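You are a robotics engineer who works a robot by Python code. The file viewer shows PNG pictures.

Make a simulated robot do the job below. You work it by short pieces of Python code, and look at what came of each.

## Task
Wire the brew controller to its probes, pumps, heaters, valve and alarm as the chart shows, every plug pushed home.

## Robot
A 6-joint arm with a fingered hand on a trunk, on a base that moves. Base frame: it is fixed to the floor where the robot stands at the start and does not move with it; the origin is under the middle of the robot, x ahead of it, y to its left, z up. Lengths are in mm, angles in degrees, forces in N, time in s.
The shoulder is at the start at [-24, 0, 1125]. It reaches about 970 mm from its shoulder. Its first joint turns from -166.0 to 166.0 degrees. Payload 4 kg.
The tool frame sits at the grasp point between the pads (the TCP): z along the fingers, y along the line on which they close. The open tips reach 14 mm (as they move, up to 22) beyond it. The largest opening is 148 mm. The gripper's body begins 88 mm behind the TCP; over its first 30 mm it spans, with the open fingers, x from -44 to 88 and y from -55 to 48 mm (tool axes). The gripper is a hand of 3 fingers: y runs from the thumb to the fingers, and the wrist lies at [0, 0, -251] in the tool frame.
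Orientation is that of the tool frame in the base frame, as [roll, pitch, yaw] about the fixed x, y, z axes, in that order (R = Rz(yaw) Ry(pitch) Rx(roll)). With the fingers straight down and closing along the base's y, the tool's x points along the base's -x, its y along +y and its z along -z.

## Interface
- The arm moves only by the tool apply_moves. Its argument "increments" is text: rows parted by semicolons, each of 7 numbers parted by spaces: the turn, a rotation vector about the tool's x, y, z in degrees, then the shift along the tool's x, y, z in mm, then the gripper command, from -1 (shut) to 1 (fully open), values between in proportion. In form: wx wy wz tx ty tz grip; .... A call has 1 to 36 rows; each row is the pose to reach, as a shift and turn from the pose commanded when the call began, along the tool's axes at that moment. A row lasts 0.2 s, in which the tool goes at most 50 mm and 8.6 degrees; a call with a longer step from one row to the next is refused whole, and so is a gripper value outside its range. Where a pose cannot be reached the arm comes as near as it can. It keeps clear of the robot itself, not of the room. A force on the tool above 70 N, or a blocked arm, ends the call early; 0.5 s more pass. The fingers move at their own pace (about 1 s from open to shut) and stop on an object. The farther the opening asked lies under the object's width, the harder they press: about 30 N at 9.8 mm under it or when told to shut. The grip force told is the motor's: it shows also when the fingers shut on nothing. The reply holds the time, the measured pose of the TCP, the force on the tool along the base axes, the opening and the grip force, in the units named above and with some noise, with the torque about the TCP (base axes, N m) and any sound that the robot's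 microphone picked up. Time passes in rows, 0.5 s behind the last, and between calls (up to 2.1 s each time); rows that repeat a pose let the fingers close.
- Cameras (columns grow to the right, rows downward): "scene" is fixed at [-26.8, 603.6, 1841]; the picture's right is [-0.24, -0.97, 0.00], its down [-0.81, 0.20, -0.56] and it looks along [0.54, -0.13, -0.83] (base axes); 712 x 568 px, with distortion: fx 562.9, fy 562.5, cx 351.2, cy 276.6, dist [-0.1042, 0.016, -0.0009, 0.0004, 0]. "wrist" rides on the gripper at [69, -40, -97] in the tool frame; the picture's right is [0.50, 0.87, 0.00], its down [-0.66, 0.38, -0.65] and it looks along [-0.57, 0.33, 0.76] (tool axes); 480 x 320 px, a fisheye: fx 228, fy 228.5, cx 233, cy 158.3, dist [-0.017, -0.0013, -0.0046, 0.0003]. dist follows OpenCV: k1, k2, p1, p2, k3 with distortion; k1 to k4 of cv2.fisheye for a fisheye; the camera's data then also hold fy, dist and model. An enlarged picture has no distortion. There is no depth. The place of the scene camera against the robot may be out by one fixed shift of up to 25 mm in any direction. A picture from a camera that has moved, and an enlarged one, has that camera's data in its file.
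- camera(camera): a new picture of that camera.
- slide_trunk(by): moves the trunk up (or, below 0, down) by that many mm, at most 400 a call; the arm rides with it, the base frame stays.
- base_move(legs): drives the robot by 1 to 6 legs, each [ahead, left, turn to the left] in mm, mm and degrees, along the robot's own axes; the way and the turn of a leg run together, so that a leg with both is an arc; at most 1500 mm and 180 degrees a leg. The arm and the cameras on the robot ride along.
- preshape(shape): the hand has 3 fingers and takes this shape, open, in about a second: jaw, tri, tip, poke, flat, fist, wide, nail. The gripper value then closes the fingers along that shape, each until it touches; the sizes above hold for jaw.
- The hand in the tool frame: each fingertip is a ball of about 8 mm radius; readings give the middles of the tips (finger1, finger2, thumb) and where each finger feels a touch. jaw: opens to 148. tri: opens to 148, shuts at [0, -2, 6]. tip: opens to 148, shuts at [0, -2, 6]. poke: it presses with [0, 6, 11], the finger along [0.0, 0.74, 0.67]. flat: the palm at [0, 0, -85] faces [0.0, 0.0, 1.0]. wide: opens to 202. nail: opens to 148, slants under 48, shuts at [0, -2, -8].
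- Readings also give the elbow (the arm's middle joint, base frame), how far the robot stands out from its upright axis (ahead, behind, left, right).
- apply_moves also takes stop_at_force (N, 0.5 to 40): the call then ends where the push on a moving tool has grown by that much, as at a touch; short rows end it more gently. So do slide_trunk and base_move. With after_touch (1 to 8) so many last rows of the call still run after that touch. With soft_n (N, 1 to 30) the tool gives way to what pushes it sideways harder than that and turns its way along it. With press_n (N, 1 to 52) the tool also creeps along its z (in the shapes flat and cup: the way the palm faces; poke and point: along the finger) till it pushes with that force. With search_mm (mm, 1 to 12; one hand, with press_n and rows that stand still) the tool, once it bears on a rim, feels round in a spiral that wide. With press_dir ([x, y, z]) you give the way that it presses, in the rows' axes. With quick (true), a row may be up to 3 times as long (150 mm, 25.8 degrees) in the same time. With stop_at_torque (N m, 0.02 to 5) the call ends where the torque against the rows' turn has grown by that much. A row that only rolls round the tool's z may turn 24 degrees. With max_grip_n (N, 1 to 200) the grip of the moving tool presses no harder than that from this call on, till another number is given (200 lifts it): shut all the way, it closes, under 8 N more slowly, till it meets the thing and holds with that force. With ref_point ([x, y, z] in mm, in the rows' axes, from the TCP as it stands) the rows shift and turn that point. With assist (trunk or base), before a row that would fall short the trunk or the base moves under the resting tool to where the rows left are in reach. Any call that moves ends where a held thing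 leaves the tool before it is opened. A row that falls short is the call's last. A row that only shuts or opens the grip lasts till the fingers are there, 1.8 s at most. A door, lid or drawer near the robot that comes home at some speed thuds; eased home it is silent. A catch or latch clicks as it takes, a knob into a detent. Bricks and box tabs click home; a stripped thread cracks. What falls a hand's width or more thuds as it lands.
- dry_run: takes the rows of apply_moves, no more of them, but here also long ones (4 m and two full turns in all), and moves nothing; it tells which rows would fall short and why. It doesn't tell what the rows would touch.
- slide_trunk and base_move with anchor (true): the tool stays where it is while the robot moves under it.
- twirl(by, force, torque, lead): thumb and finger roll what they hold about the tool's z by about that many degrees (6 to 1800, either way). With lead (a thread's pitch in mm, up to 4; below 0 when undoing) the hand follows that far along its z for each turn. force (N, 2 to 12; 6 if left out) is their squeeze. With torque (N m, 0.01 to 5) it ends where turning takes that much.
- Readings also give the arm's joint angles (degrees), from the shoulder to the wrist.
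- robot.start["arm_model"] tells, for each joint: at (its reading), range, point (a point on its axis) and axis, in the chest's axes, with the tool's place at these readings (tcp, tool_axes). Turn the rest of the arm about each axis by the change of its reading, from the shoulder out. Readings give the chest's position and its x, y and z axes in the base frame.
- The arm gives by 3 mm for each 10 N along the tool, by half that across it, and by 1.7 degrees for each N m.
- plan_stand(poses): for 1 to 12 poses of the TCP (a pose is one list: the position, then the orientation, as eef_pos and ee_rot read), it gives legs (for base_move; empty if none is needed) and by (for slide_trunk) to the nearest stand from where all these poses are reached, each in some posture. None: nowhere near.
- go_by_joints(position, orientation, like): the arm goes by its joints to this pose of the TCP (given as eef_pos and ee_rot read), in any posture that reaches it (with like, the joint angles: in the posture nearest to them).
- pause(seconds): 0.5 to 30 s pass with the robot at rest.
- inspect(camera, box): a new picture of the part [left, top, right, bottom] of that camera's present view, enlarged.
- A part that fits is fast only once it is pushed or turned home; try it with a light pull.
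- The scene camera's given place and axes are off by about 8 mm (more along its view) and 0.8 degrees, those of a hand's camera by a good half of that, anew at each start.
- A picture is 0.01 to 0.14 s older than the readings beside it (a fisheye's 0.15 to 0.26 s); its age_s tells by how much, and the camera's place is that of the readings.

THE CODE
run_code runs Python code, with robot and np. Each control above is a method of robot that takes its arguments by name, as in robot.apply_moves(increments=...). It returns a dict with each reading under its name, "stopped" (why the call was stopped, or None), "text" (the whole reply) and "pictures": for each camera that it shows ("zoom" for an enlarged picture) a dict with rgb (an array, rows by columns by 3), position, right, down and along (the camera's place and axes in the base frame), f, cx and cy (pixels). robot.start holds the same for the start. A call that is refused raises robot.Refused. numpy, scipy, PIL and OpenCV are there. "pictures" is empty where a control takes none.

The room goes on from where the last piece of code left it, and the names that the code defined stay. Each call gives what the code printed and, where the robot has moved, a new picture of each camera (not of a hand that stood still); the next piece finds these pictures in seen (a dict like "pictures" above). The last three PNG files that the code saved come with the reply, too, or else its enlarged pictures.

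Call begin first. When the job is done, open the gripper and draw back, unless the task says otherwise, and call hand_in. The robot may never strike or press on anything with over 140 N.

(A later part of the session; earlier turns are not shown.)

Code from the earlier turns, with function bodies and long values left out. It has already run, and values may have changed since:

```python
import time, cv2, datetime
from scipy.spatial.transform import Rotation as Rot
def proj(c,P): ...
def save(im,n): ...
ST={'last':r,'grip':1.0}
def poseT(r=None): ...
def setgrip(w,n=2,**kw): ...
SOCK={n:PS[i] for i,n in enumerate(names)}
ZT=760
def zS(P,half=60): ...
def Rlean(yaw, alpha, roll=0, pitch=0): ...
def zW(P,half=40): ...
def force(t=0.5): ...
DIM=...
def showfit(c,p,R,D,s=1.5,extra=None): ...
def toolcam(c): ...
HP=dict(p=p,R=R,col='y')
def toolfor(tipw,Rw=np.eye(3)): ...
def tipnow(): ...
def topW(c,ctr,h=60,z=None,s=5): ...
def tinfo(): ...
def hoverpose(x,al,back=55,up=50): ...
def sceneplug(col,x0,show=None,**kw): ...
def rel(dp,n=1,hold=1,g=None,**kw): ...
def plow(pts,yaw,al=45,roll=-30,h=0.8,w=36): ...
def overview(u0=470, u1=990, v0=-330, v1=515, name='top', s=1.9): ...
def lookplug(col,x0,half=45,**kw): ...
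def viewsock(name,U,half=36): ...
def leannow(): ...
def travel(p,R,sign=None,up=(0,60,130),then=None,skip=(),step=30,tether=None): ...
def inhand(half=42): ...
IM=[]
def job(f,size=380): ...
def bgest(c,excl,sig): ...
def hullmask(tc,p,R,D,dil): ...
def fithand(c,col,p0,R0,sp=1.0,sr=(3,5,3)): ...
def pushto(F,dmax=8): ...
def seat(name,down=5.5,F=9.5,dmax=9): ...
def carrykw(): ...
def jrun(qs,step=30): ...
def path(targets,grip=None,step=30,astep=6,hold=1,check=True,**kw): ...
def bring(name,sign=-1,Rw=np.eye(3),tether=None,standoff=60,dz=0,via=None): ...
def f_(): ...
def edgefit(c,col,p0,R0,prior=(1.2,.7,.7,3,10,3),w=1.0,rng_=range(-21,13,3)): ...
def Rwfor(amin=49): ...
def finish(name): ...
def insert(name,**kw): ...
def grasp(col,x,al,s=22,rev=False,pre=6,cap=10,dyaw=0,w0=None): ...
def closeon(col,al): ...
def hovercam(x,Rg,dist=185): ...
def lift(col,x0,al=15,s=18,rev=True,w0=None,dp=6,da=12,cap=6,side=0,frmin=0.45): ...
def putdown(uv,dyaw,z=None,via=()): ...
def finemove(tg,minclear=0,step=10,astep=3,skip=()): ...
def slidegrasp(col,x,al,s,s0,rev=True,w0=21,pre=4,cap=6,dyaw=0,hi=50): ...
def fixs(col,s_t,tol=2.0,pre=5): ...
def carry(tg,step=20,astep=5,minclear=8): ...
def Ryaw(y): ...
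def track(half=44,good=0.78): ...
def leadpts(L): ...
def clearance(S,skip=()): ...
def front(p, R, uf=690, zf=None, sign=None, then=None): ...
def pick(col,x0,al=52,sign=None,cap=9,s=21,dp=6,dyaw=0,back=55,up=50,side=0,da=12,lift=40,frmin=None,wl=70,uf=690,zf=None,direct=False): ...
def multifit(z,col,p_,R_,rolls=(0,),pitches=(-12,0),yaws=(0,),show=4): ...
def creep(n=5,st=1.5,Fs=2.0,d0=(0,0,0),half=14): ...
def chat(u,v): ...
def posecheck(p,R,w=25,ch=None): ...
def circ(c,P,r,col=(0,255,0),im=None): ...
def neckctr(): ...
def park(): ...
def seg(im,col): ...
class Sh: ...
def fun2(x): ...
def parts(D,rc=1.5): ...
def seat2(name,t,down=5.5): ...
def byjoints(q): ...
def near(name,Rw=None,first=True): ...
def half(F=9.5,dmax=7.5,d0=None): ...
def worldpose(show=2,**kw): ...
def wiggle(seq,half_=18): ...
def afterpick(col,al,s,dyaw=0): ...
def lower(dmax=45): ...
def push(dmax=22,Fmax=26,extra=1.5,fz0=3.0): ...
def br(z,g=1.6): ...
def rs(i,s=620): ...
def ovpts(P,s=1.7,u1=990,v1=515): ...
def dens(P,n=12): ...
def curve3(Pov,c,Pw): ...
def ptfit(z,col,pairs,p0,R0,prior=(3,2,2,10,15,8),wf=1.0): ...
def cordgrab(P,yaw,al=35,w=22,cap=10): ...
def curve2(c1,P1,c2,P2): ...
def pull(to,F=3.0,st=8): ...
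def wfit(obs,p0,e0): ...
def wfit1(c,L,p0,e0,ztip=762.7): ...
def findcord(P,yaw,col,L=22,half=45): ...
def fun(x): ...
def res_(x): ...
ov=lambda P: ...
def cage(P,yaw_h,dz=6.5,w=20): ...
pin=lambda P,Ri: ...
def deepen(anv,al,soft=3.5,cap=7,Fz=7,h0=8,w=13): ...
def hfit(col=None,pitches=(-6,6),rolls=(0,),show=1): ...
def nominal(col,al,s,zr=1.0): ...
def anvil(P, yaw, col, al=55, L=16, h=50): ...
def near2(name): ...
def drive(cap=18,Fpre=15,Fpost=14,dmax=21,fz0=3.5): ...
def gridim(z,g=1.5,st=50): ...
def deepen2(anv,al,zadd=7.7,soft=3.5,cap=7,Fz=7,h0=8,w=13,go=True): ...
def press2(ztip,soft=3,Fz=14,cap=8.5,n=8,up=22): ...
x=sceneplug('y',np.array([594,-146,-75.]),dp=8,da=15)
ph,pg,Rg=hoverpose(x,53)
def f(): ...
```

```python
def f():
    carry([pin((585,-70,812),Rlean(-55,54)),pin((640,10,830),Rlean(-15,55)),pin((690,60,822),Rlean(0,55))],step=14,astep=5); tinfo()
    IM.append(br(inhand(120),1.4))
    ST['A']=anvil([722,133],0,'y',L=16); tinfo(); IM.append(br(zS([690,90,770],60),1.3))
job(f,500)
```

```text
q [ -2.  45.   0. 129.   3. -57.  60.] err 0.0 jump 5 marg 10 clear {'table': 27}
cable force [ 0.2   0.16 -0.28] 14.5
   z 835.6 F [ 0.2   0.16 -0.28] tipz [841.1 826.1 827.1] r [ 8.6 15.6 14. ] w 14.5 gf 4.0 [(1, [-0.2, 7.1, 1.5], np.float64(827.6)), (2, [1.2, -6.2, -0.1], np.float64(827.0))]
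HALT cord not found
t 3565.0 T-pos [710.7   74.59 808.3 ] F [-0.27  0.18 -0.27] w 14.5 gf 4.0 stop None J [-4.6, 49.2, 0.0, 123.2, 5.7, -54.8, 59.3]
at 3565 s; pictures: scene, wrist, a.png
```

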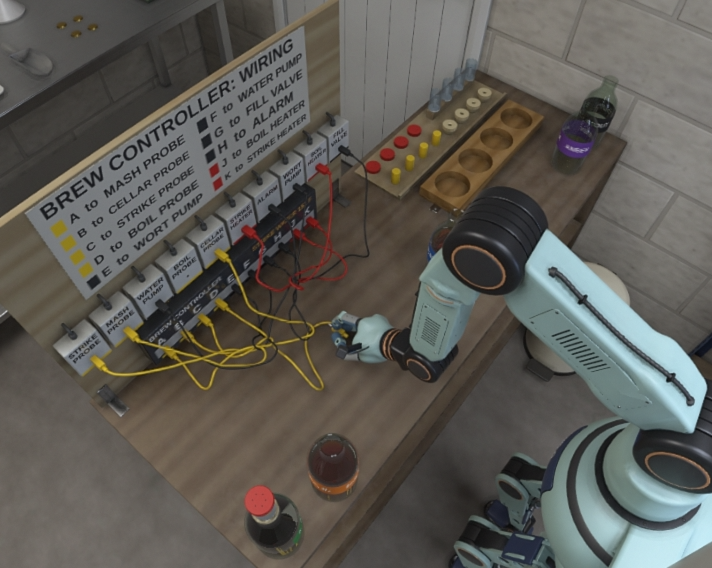

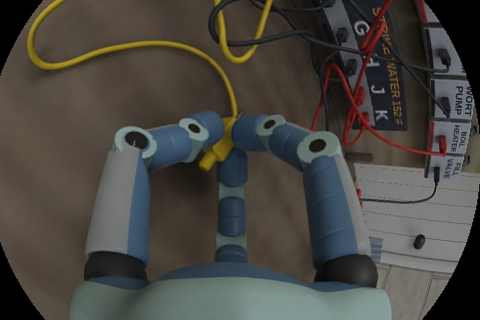

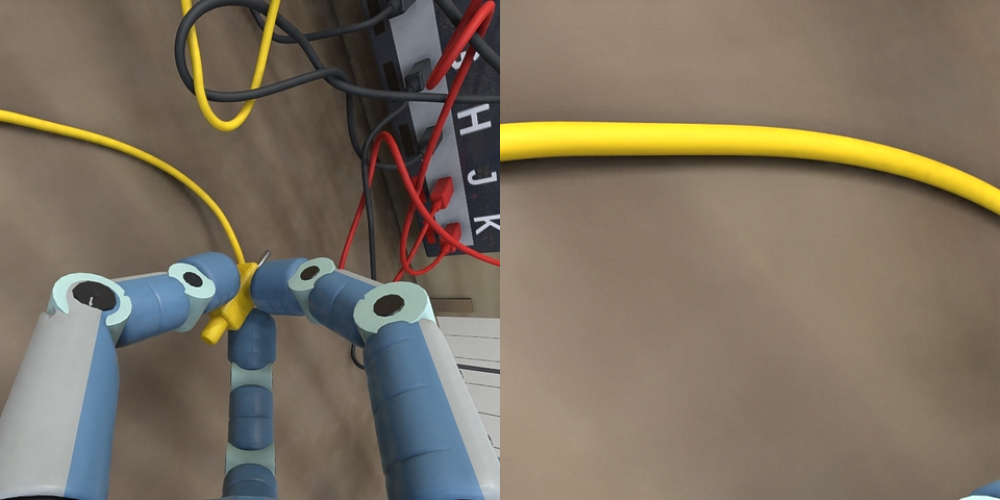

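```python
overview(600,860,-20,330,'top',s=2.6)
for P in ((755,180),(735,190)):
    for hd in (-35,-25,-15,-5):
        print(P,hd,posecheck(*pin((*P,770),Rlean(hd,55)),w=13)[:1])
```

```text
(755, 180) -35 [([-28, 61, 0, 92, 78, -51, 34], {'pale': -43})]
(755, 180) -25 [([-26, 59, 0, 98, 63, -49, 41], {'pale': -42})]
(755, 180) -15 [([-23, 57, 0, 104, 46, -48, 47], {'pale': -17})]
(755, 180) -5 [([-19, 56, 0, 108, 29, -48, 52], {'pale': 16})]
(735, 190) -35 [([-30, 60, 0, 94, 79, -53, 36], {'lager': 41, 'pale': -48})]
(735, 190) -25 [([-28, 58, 0, 101, 63, -51, 43], {'pale': -48})]
(735, 190) -15 [([-25, 57, 0, 106, 47, -50, 49], {'pale': -30})]
(735, 190) -5 [([-21, 56, 0, 110, 31, -51, 53], {'pale': 5})]
at 3565 s; pictures: top.png
```

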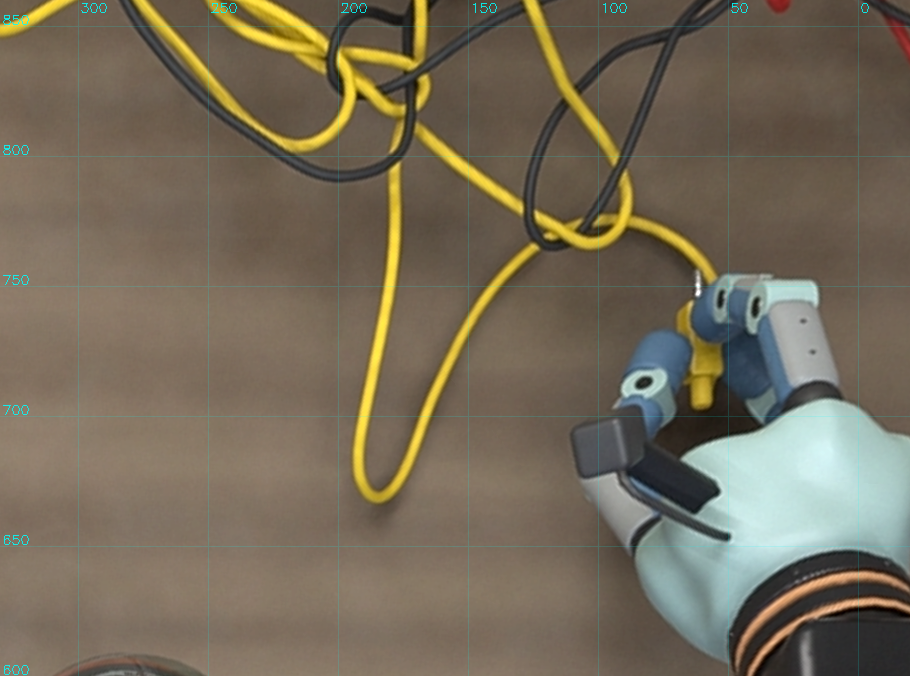

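```python
def f():
    carry([pin((650,10,812),Rlean(0,55)),pin((590,-70,812),Rlean(-30,55)),pin((560,-125,812),Rlean(-50,55))],step=16,astep=5)
    IM.append(br(zS([680,30,770],110),1.3))
    carry([pin((535,-60,815),Rlean(-60,52)),pin((535,20,815),Rlean(-60,50))],step=14,astep=5)
    IM.append(br(zS([680,30,770],110),1.3)); tinfo()
job(f,700)
```

```text
q [  2.  47.   0. 137.  43. -63.  70.] err 0.0 jump 4 marg 7 clear {'table': 33}
cable force [ 0.26 -0.22 -0.08] 14.5
q [-24.  44.   0. 132.  82. -53.  63.] err 0.0 jump 4 marg 10 clear {}
cable force [ 0.1   0.08 -0.16] 14.0
   z 823.0 F [ 0.1   0.08 -0.16] tipz [827.8 813.6 814.6] r [ 8.6 13.9 14. ] w 14.0 gf 4.3 [(1, [5.1, 2.4, 1.1], np.float64(814.7)), (2, [-4.2, -2.9, 0.2], np.float64(814.7))]
t 3583.0 T-pos [533.16  19.15 823.  ] F [ 0.1   0.08 -0.16] w 14.0 gf 4.3 stop None J [-24.0, 44.3, 0.0, 132.1, 81.8, -53.8, 63.8]
at 3583 s; pictures: scene, wrist, a.png
```

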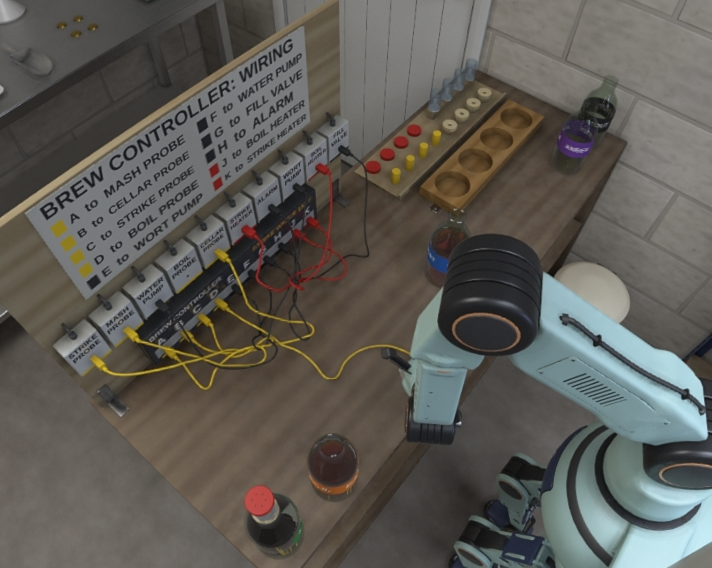

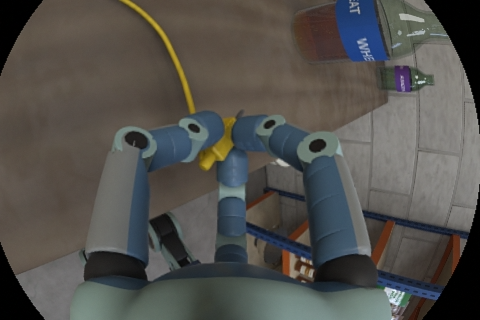

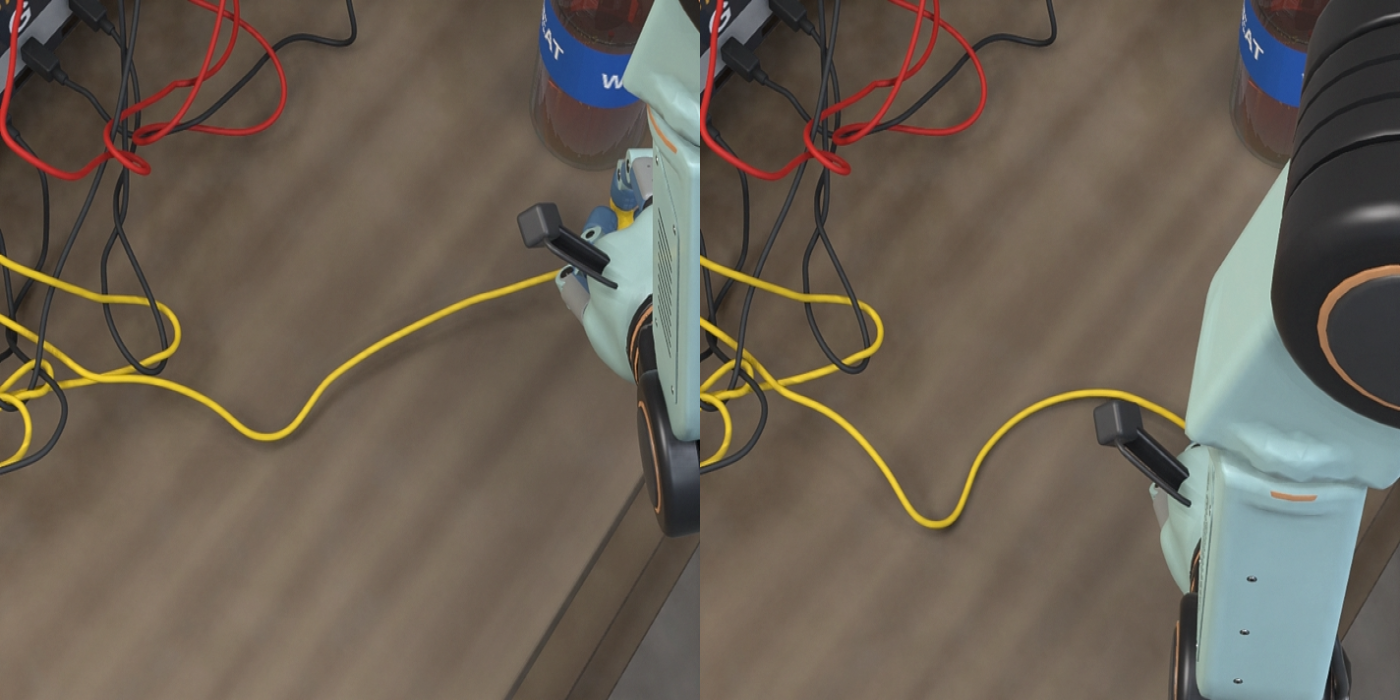

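```python
def f():
    carry([pin((575,80,830),Rlean(-35,48)),pin((640,120,850),Rlean(-8,52)),pin((700,105,830),Rlean(0,55))],step=14,astep=5)
    IM.append(br(zS([700,100,770],75),1.3)); tinfo()
    z=zW([740,150,ZT+2],90); a=topW(z,[730,140],80,z=ZT+2,s=4); save(np.clip(a*1.5,0,255).astype(np.uint8),'s1')
job(f,700)
```

```text
q [ -9.  44.   0. 127.  11. -54.  58.] err 0.0 jump 6 marg 11 clear {}
cable force [ 0.31 -0.09 -0.03] 13.6
   z 840.8 F [ 0.31 -0.09 -0.03] tipz [846.2 833.8 832.3] r [ 8.6 13.  14. ] w 13.6 gf 4.4 [(1, [0.2, 5.1, -1.5], np.float64(832.3)), (2, [0.0, -6.5, 0.2], np.float64(832.5))]
t 3592.9 T-pos [700.88 106.14 840.8 ] F [ 0.31 -0.09 -0.03] w 13.6 gf 4.4 stop None J [-9.3, 43.9, 0.0, 126.7, 11.1, -53.1, 58.1]
at 3593 s; pictures: scene, wrist, s1.png, a.png
```

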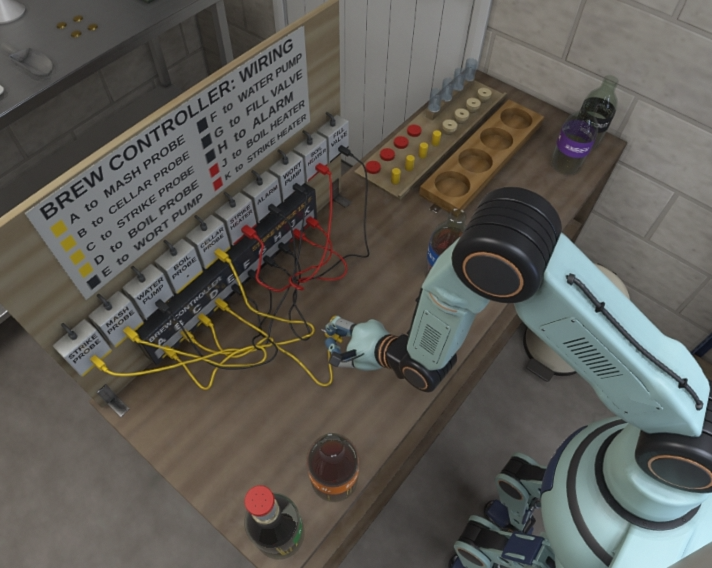

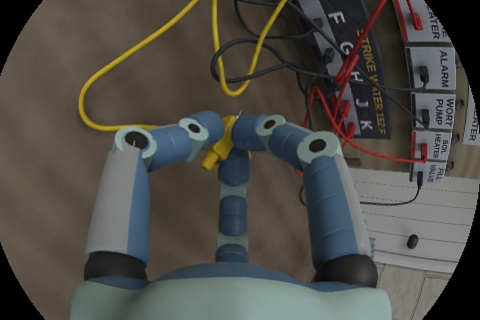

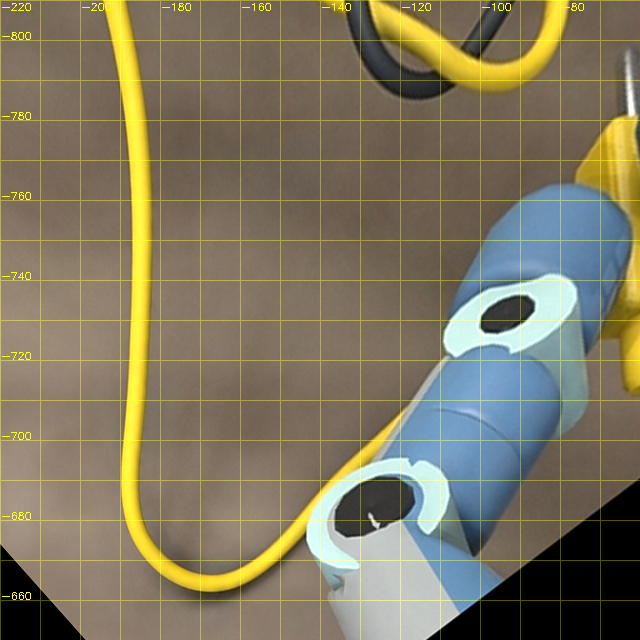

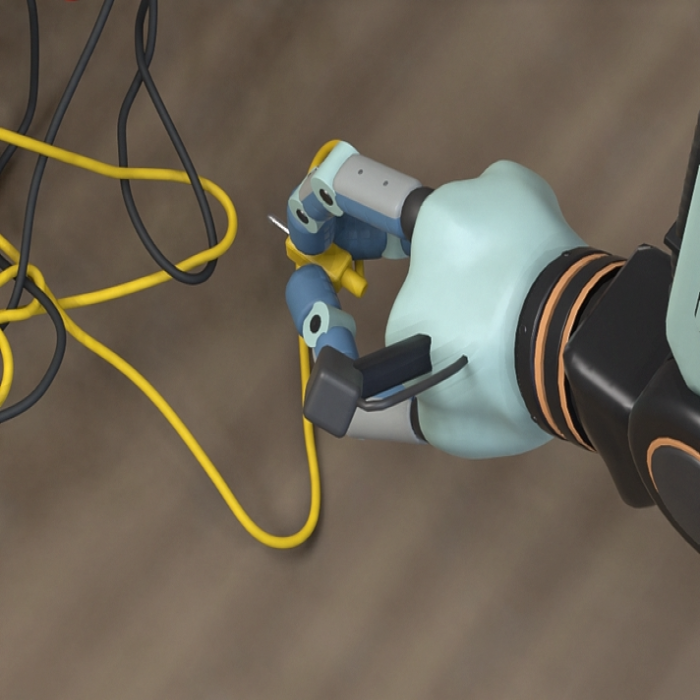

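```python
zs=zS([730,170,765],50); zw=zW([740,170,ZT+2],90)
def ycenters(c,us,v0,v1):
    out=[]
    for u in us:
        vs=np.arange(v0,v1,0.2); uv=proj(c,np.c_[np.full(len(vs),u),vs,np.full(len(vs),ZT+2.)]).astype(np.float32)
        I=cv2.remap(np.ascontiguousarray(c['rgb']),uv[None,:,0],uv[None,:,1],cv2.INTER_LINEAR)[0].astype(float)+1
        m=(I[:,1]>1.7*I[:,2])&(I[:,0]>I[:,1]); out.append(vs[m].mean() if m.any() else np.nan)
    return np.array(out)
us=np.arange(685,800,10.)
a=ycenters(zs,us,160,205); b=ycenters(zw,us,160,205); print(np.c_[us,a,b,(b-a)].round(1)); print(zs['position'] if 'position' in zs else zs.keys(), zw['position'] if 'position' in zw else '')
```

```text
[[685.  178.9 187.5   8.6]
 [695.  177.6 187.4   9.8]
 [705.  175.4 186.6  11.2]
 [715.  173.4 185.8  12.4]
 [725.  171.6 185.3  13.7]
 [735.  170.  184.9  14.9]
 [745.  168.7 184.6  15.9]
 [755.  167.9 184.6  16.7]
 [765.  167.8 185.   17.2]
 [775.  168.4 185.7  17.3]
 [785.  169.8 186.8  17. ]
 [795.  171.2 188.4  17.2]]
[ 345.3   500.5  1830.32] [635.87 174.94 936.64]
at 3593 s; pictures: 4492_zoom.png, 4494_zoom.png
```

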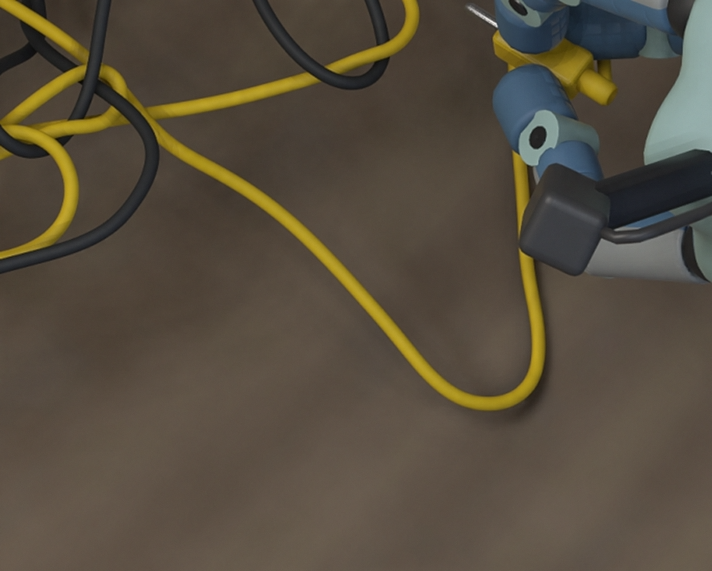

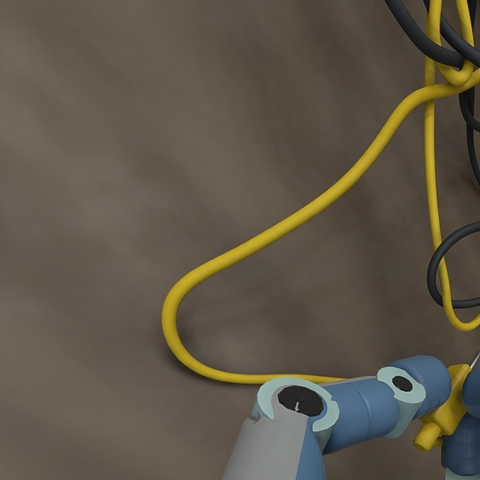

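```python
ST['z']=inhand(44); save(gridim(ST['z'],1.25),'s1'); save(br(zS(poseT()[0]-[0,0,8],12),1.25),'s2')
```

```text
at 3593 s; pictures: s1.png, s2.png
```

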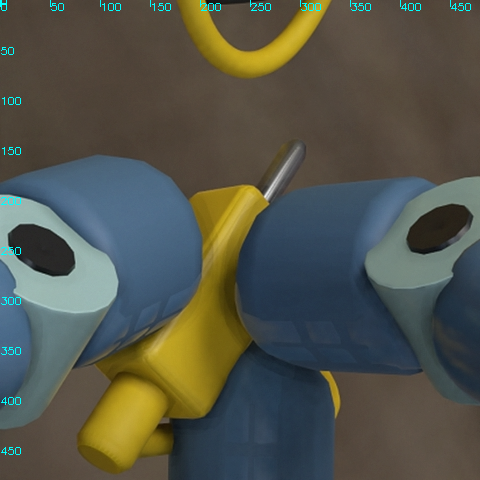

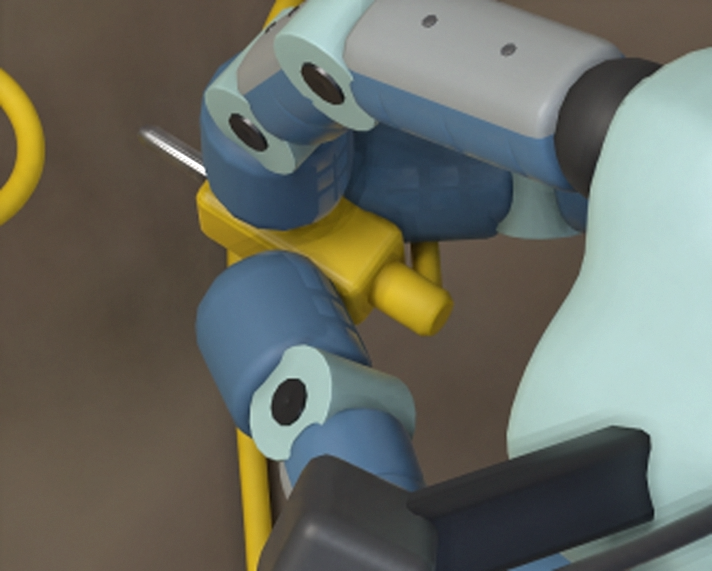

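```python
z=ST['z']; IM.clear(); fits=[]
for W,H in ((12.8,10.8),(10.8,12.8)):
    w,h=W/2-.3,H/2-.3; DIM['y'].update(W=W,H=H)
    prs=[((-27.7,w,h),(143,352)),((-27.7,-w,h),(207,414)),((-27.7,w,-h),(96,366)),((-0.3,w,h),(251,186)),((-0.3,w,-h),(195,193)),((13.3,0,0),(297,146)),((-37.6,0,0),(100,450))]
    p,R=ptfit(z,'y',prs,HP['p'],HP['R'],prior=(3,2,2,15,15,8)); print(W,H,Rot.from_matrix(poseT()[1]@R).as_euler('ZYX',degrees=True).round(1)); fits.append((p,R))
    IM.append(showfit(toolcam(z),p,R,DIM['y'],s=1))
DIM['y'].update(W=13,H=12)
save(np.hstack(IM),'a')
```

```text
ptfit [-0.3 -0.2  1.7  2.   2.5  4.2] [-0.7 -0.5  0.3  1.2 -2.  -2.1 -0.3 -1.8  0.4  0.4  0.1  0.7  1.4  1.4 -0.1 -0.1  0.9  0.1  0.2  0.5  1.3] lean 57 [[-13.3, -0.9, 15.4], [-19.2, -11.4, 1.2], [-19.6, 12.7, 2.7]]
12.8 10.8 [ 3.   2.7 -7.2]
ptfit [ 0.  -0.1  0.9 -1.1  0.9  4.9] [ 0.3  0.4 -0.6 -1.  -2.1 -0.6  1.  -1.6  0.2  1.7  0.  -0.5  0.6  1.   0.  -0.   0.5 -0.1  0.1  0.6  1. ] lean 56 [[-13.3, -1.8, 15.9], [-19.7, -11.5, 1.3], [-19.8, 12.5, 4.2]]
10.8 12.8 [  3.9   1.4 -10.2]
at 3593 s; pictures: a.png
```

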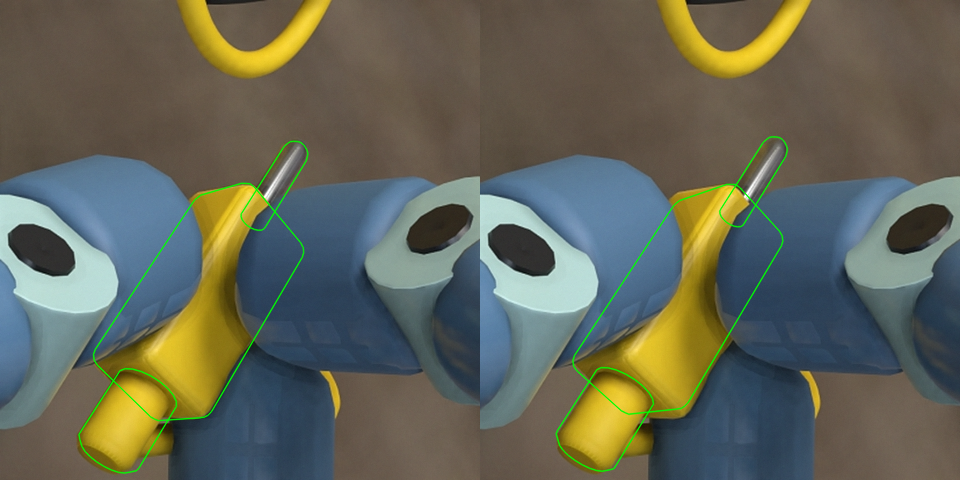

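```python
HP.update(p=fits[0][0],R=fits[0][1]); DIM['y'].update(W=12.8,H=11.2)
def f():
    S=SOCK['BOIL PROBE']
    carry([toolfor([740,150,890]),toolfor([780,215,945]),toolfor([830,232,970]),toolfor(S-[50,0,-3])],step=12,astep=4); tinfo()
    IM.append(track()); ST['z']=inhand(44); save(gridim(ST['z'],1.6),'s1'); IM.append(br(zW(S-[10,0,0],70),1.4))
job(f,500)
```

```text
q [-19.  39.   0.  93.  46. -23.  33.] err 0.2 jump 3 marg 19 clear {}
cable force [ 0.28  0.27 -0.26] 13.6
   z 979.6 F [ 0.28  0.27 -0.26] tipz [985.3 970.3 972.7] r [ 8.6 14.5 14. ] w 13.6 gf 4.3 [(1, [0.8, 6.5, 0.1], np.float64(970.4)), (2, [0.0, -6.2, -0.8], np.float64(971.8))]
track [-0.1  0.2 -0.3 -0.4 -0.5  1. ] 0.72 0.87 taken lean 57
t 3606.6 T-pos [861.88 230.76 979.6 ] F [ 0.13  0.11 -0.24] w 13.6 gf 4.2 stop None J [-19.2, 39.3, 0.0, 93.9, 44.8, -23.3, 33.9]
at 3607 s; pictures: scene, wrist, s1.png, a.png
```

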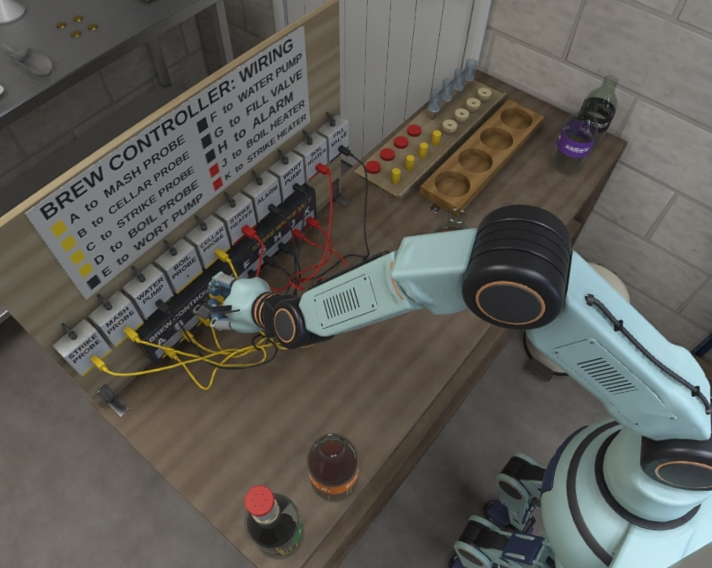

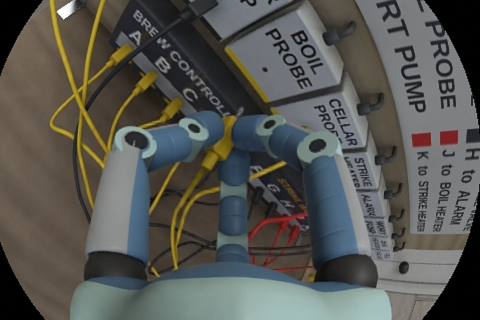

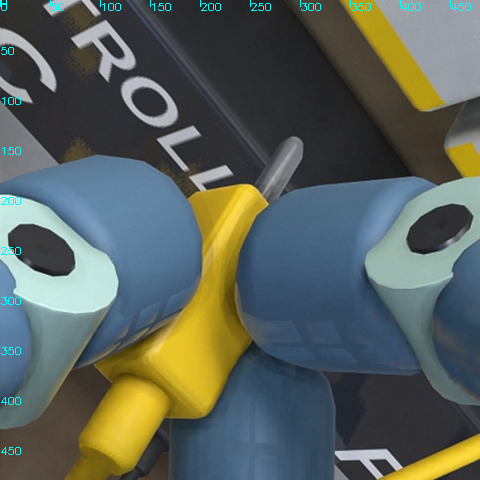

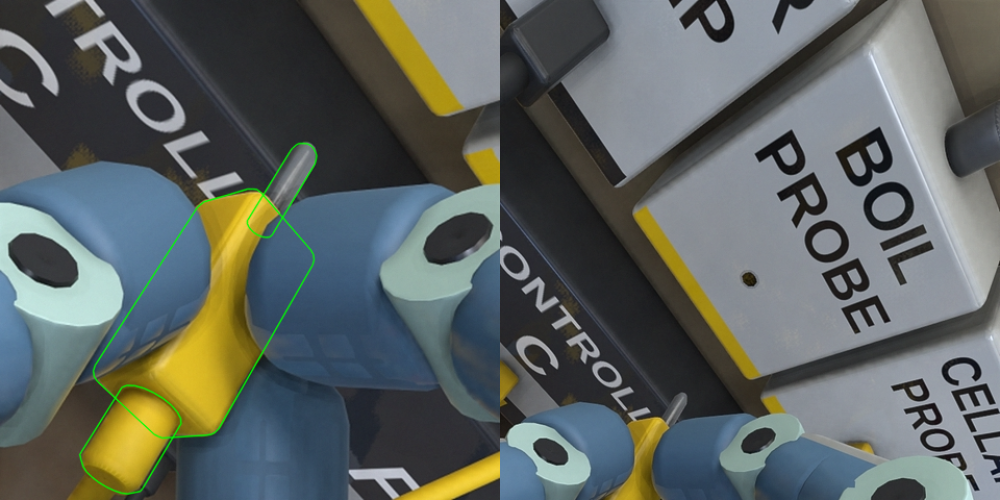

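```python
def f():
    near2('BOIL PROBE')
job(f,560)
```

```text
track [ 0.1 -0.  -0.1  0.1 -0.2  0. ] 0.89 0.9 kept lean 57
lean in hand 57, nose up 0
J [-18.3  44.    0.   83.5  57.5 -19.3  21.6]
track [-0.  -0.1 -0.1  0.6  1.2 -0.6] 0.83 0.84 kept lean 58
hole [949.   232.86 967.76] size [4.75 4.5 ] tip [936.54 233.46 967.57] tip-hole [-12.46   0.61  -0.19]
hole [949.   231.79 967.11] size [4.75 4.5 ] tip [942.23 232.2  968.95] tip-hole [-6.77  0.41  1.84]
hole [949.   231.67 963.13] size [4.75 4.62] tip [942.32 232.78 964.75] tip-hole [-6.68  1.12  1.62]
   z 974.8 F [-0.29  0.07  0.05] tipz [980.4 965.3 968. ] r [ 8.6 14.5 14. ] w 13.6 gf 3.7 [(1, [-0.3, 6.3, -0.3], np.float64(965.1)), (2, [0.1, -6.7, -1.0], np.float64(967.0))]
[-0.4  0.1  0.2]
t 3612.9 T-pos [908.25 232.47 974.8 ] F [-0.29  0.07  0.05] w 13.6 gf 3.7 stop None J [-18.0, 45.0, 0.0, 81.6, 59.4, -18.6, 19.4]
at 3613 s; pictures: scene, wrist, a.png
```

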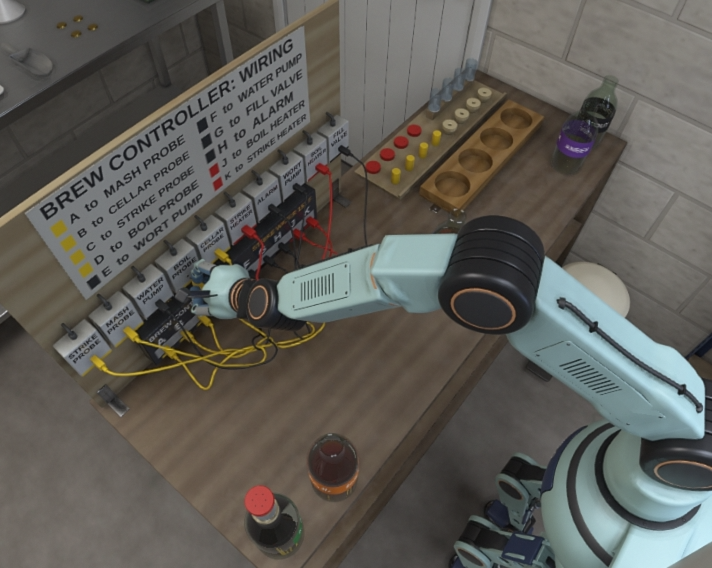

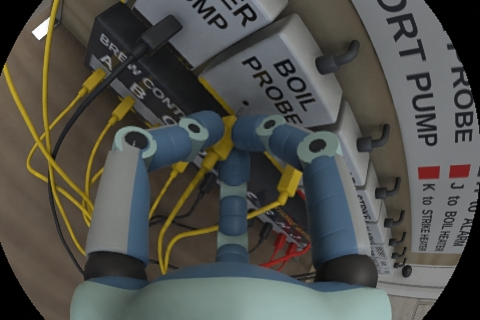

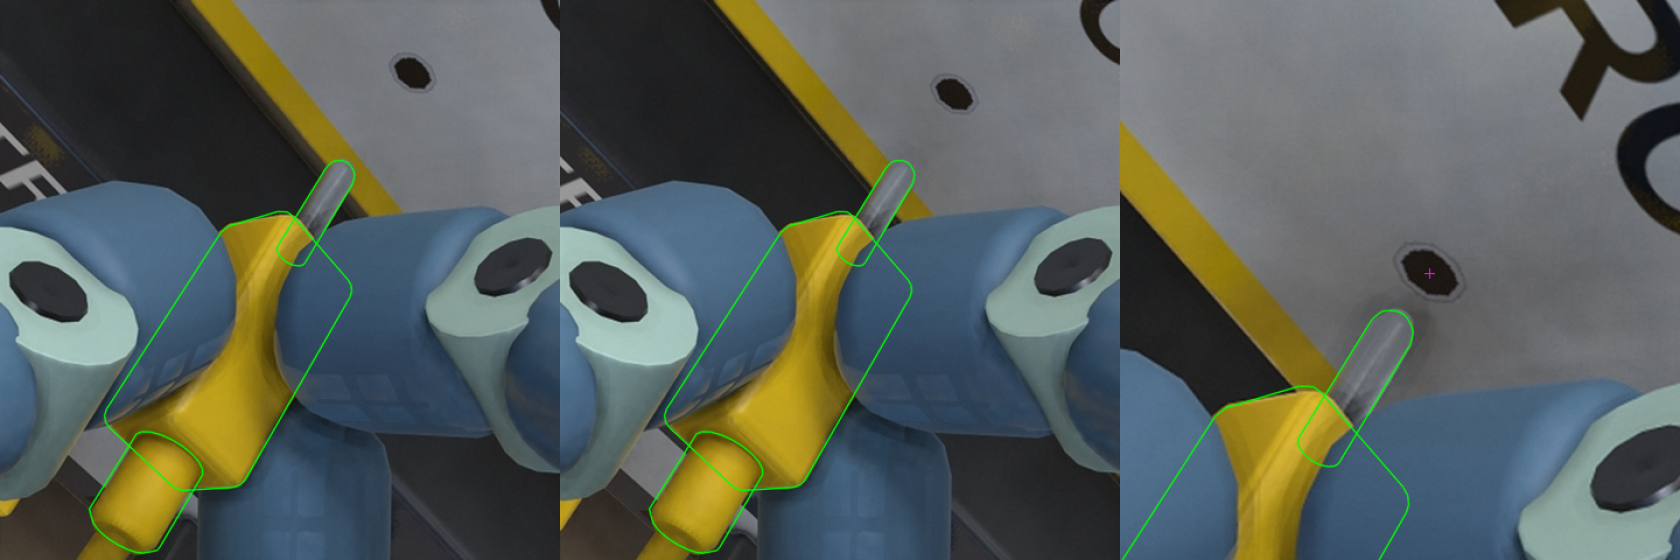

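```python
def avgoff(name,n=4):
    D=[]
    for k in range(n):
        force(); H,im,z=viewsock(name,949.)
        if H is not None: D.append(tipnow()-H)
    D=np.array(D); print('mean',D.mean(0).round(2),'sd',D.std(0).round(2)); return D.mean(0)
d=avgoff('BOIL PROBE',5)
```

```text
hole [949.   231.57 963.08] size [4.75 4.62] tip [942.26 232.71 964.75] tip-hole [-6.74  1.13  1.67]
hole [949.   231.66 963.13] size [4.88 4.62] tip [942.32 232.78 964.75] tip-hole [-6.68  1.12  1.62]
hole [949.   231.57 963.08] size [4.75 4.62] tip [942.26 232.71 964.75] tip-hole [-6.74  1.14  1.67]
hole [949.   231.58 963.05] size [4.75 4.62] tip [942.26 232.71 964.75] tip-hole [-6.74  1.13  1.7 ]
hole [949.   231.57 963.17] size [4.75 4.62] tip [942.28 232.72 964.82] tip-hole [-6.72  1.15  1.65]
mean [-6.72  1.13  1.66] sd [0.02 0.01 0.03]
at 3618 s; pictures: scene, wrist, 4535_zoom.png, 4539_zoom.png, 4543_zoom.png
```

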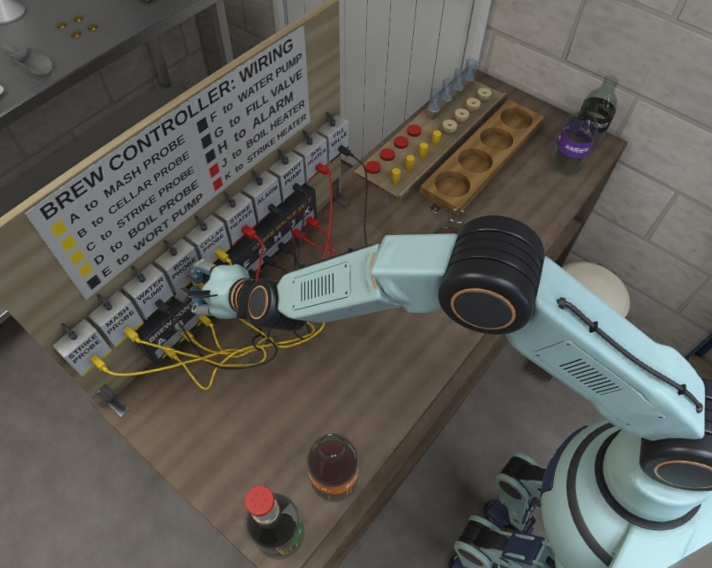

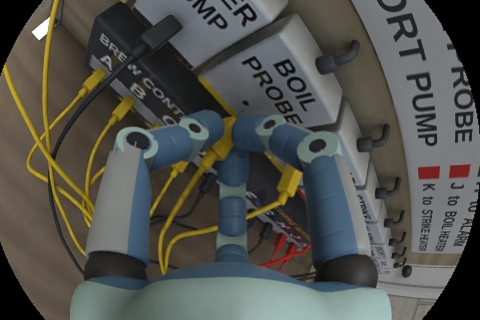

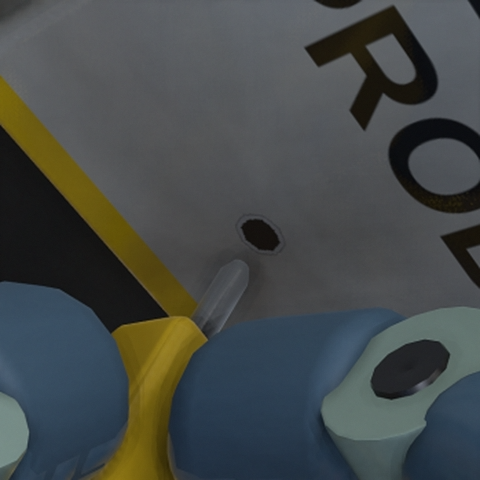

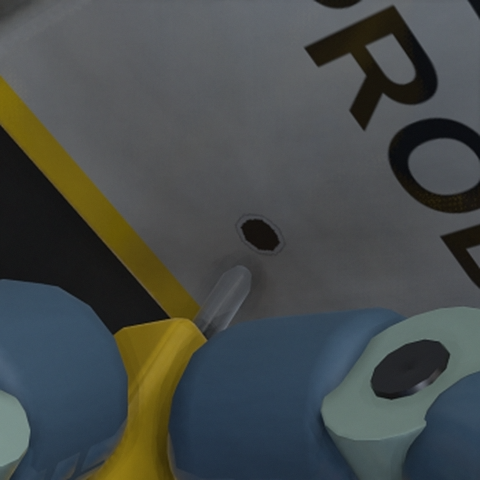

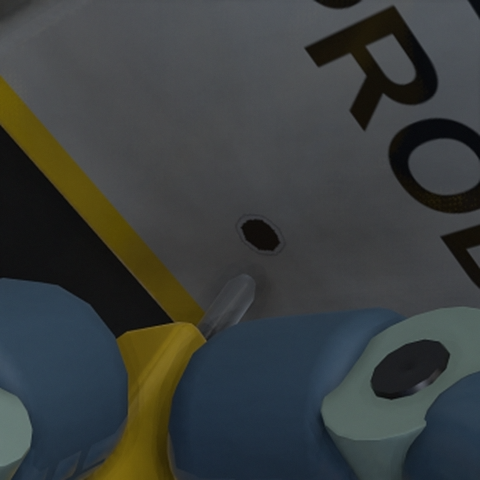

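```python
def f():
    rel([0,0,0],hold=2,max_grip_n=13); tinfo(); IM.append(br(inhand(44),1.6))
    IM.append(track()); tinfo(); print(Rot.from_matrix(poseT()[1]@HP['R']).as_euler('ZYX',degrees=True).round(1))
    ST['z']=inhand(44); save(gridim(ST['z'],1.6),'s1')
job(f,500)
```

```text
z 974.8 F [-0.06  0.25 -0.24] tipz [978.  965.8 968.3] r [ 5.5 14.5 12.7] w 12.6 gf 5.8 [(1, [0.6, 4.5, 0.8], np.float64(966.6)), (2, [-1.2, -5.6, -0.7], np.float64(967.5))]
track [ 0.2 -0.3  0.4  0.8 -0.  -2. ] 0.49 0.77 taken lean 57
   z 974.8 F [ 0.47  0.44 -0.27] tipz [976.9 965.8 968.3] r [ 4.1 14.5 12.7] w 12.6 gf 5.6 [(1, [0.8, 4.9, 0.1], np.float64(965.9)), (2, [-1.1, -5.1, -0.9], np.float64(967.4))]
[-2.3  0.1  1.1]
t 3619.2 T-pos [908.19 232.39 974.8 ] F [ 0.47  0.44 -0.27] w 12.6 gf 5.6 stop None J [-18.0, 45.0, 0.0, 81.6, 59.4, -18.6, 19.4]
at 3619 s; pictures: scene, wrist, s1.png, a.png
```

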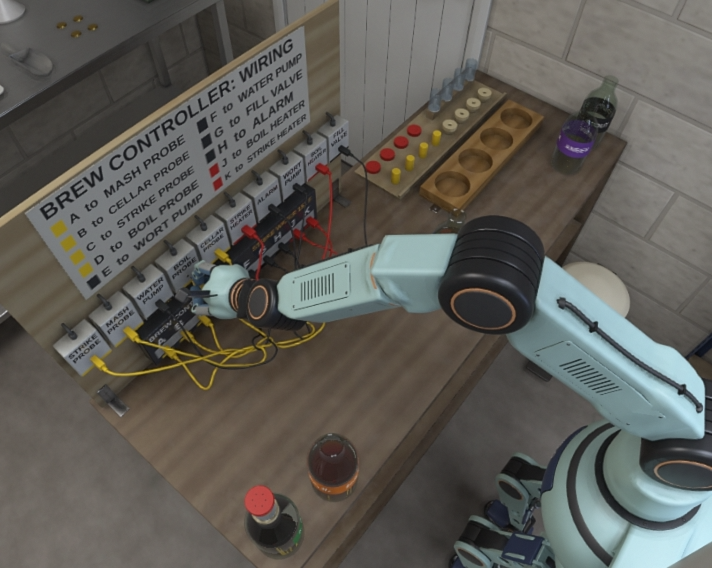

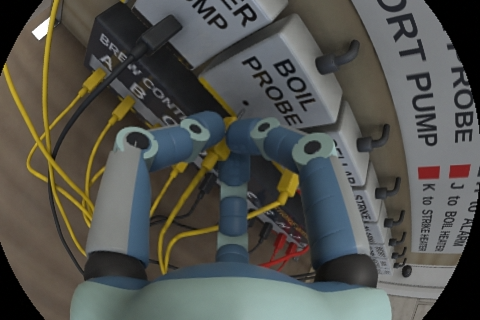

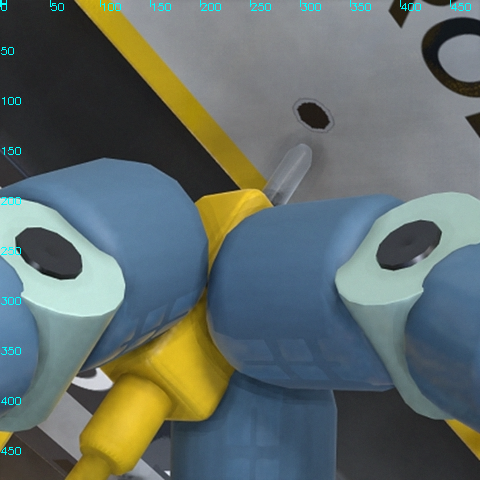

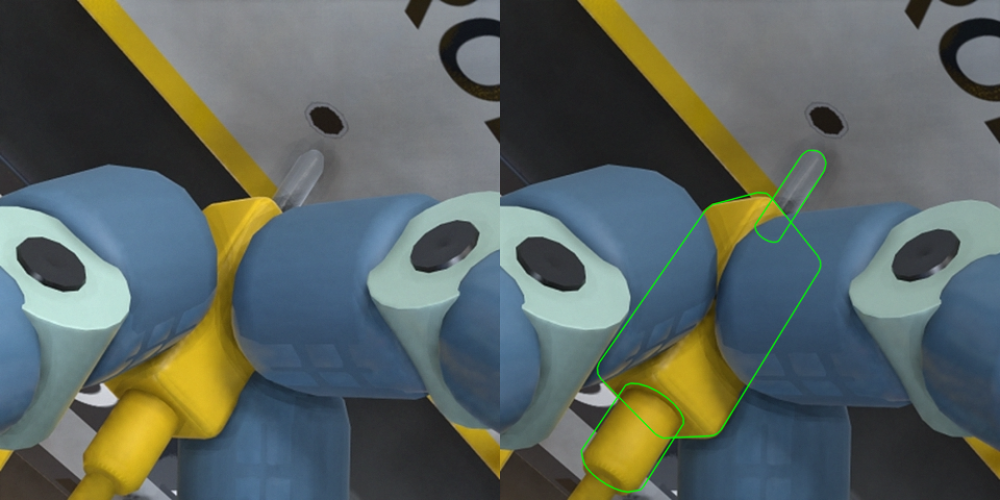

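```python
def f():
    IM.append(track()); H,im,z=viewsock('BOIL PROBE',949.); d=H-tipnow(); print(d)
    IM.clear(); creep(7,st=1.4,d0=(0.6,np.clip(d[1],-1.5,1.5)*0.8,np.clip(d[2],-2,2)*0.8),Fs=1.8); tinfo()
job(f,400)
```

```text
track [-0.3 -0.1 -0.1  0.5 -0.5  0.3] 0.77 0.78 kept lean 56
hole [949.   231.78 963.2 ] size [4.75 4.62] tip [942.46 231.34 965.17] tip-hole [-6.54 -0.44  1.97]
[ 6.54  0.44 -1.97]
   [945.8 230.7 964.3] [ 0.  -0.  -0.2]
   [947.5 230.2 964.1] [ 0.2 -0.2 -0.1]
   [949.3 231.2 965.7] [ 0.2 -0.3 -0.1]
   [948.9 229.6 964.6] [-0.2 -0.2 -0.3]
   [950.4 230.5 964. ] [-1.1  0.4  0.3]
   [952.1 230.7 965.5] [-2.  -0.2 -0.2]
   z 975.1 F [-2.06 -0.09 -0.17] tipz [977.5 966.1 968.2] r [ 3.7 14.2 12.9] w 11.8 gf 6.7 [(0, [5.3, -3.8, -7.2], np.float64(970.3)), (1, [-1.3, 5.6, 1.5], np.float64(967.6)), (2, [1.0, -5.3, 0.6], np.float64(968.8))]
t 3626.7 T-pos [917.89 231.94 975.1 ] F [-2.06 -0.09 -0.17] w 11.8 gf 6.7 stop None J [-17.7, 46.2, 0.0, 79.3, 61.7, -17.8, 16.7]
at 3627 s; pictures: scene, wrist, a.png
```

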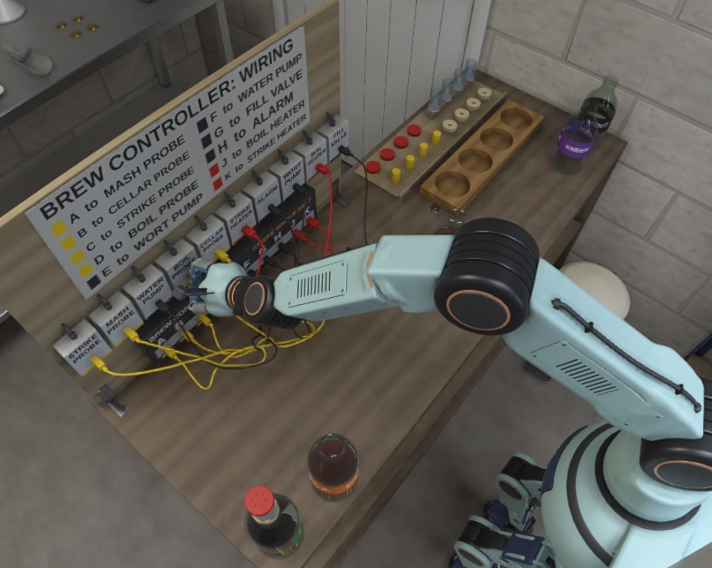

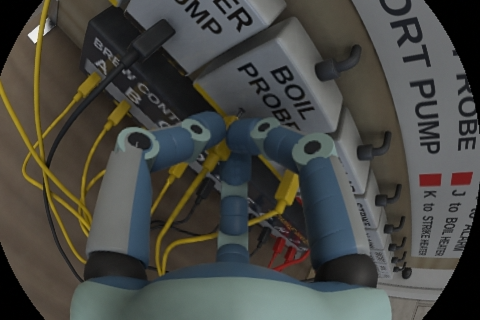

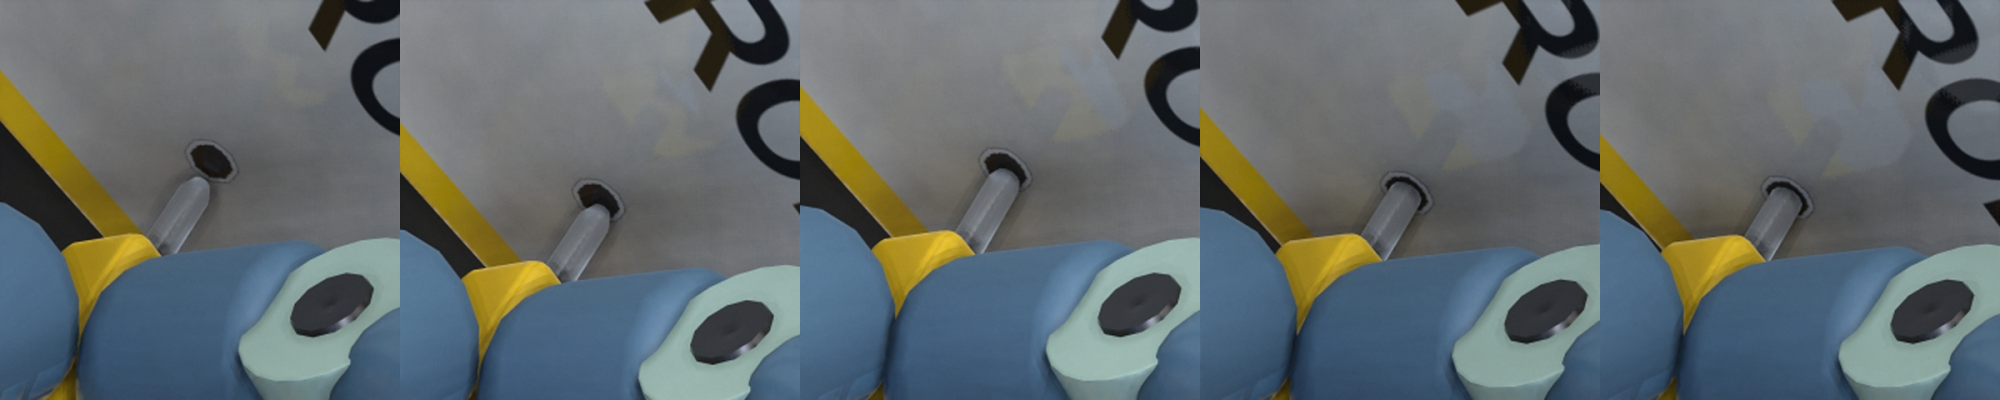

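```python
def f():
    creep(3,st=1.5,Fs=4.0); IM.clear(); IM.append(br(inhand(44),1.6))
    ST['sn']=drive(Fpre=16,dmax=18); IM.append(br(inhand(44),1.6)); IM.append(br(zS([935,233,966],14),1.5))
job(f,560)
```

```text
[953.3 231.5 965.6] [-1.7  0.4  1.2]
   [954.  230.9 966. ] [-2.5  0.4  1.3]
   [956.  230.6 965.5] [-2.6  0.   1.6]
   drive 1.5(922.5): -5.2 -0.1 2.6  | 3.0(924.5): -6.4 -0.4 2.9  | 4.5(924.4): -8.7 -0.0 3.5  | 6.0(925.0): -9.8 -0.2 3.3  | 7.5(926.8): -8.1 -0.4 2.8  | 9.0(929.5): -8.6 -0.9 2.7 snap | 10.5(929.8): -10.5 0.1 2.3  | 12.0(930.1): -13.7 -0.4 2.5  | 13.5(932.1): -15.7 -1.6 2.9 
   z 977.2 F [-15.74  -1.58   2.87] tipz [978.8 967.9 971.2] r [ 2.5 13.7 12.2] w 12.4 gf 18.1 [(0, [4.5, 0.9, -6.6], np.float64(972.2)), (1, [-0.0, 4.5, 0.8], np.float64(968.7)), (2, [0.5, -5.5, -0.9], np.float64(970.3))]
t 3641.8 T-pos [932.14 233.67 977.2 ] F [-15.74  -1.58   2.87] w 12.4 gf 18.1 stop None J [-17.4, 48.0, 0.0, 74.9, 69.4, -16.5, 8.6]
at 3642 s; pictures: scene, wrist, a.png
```

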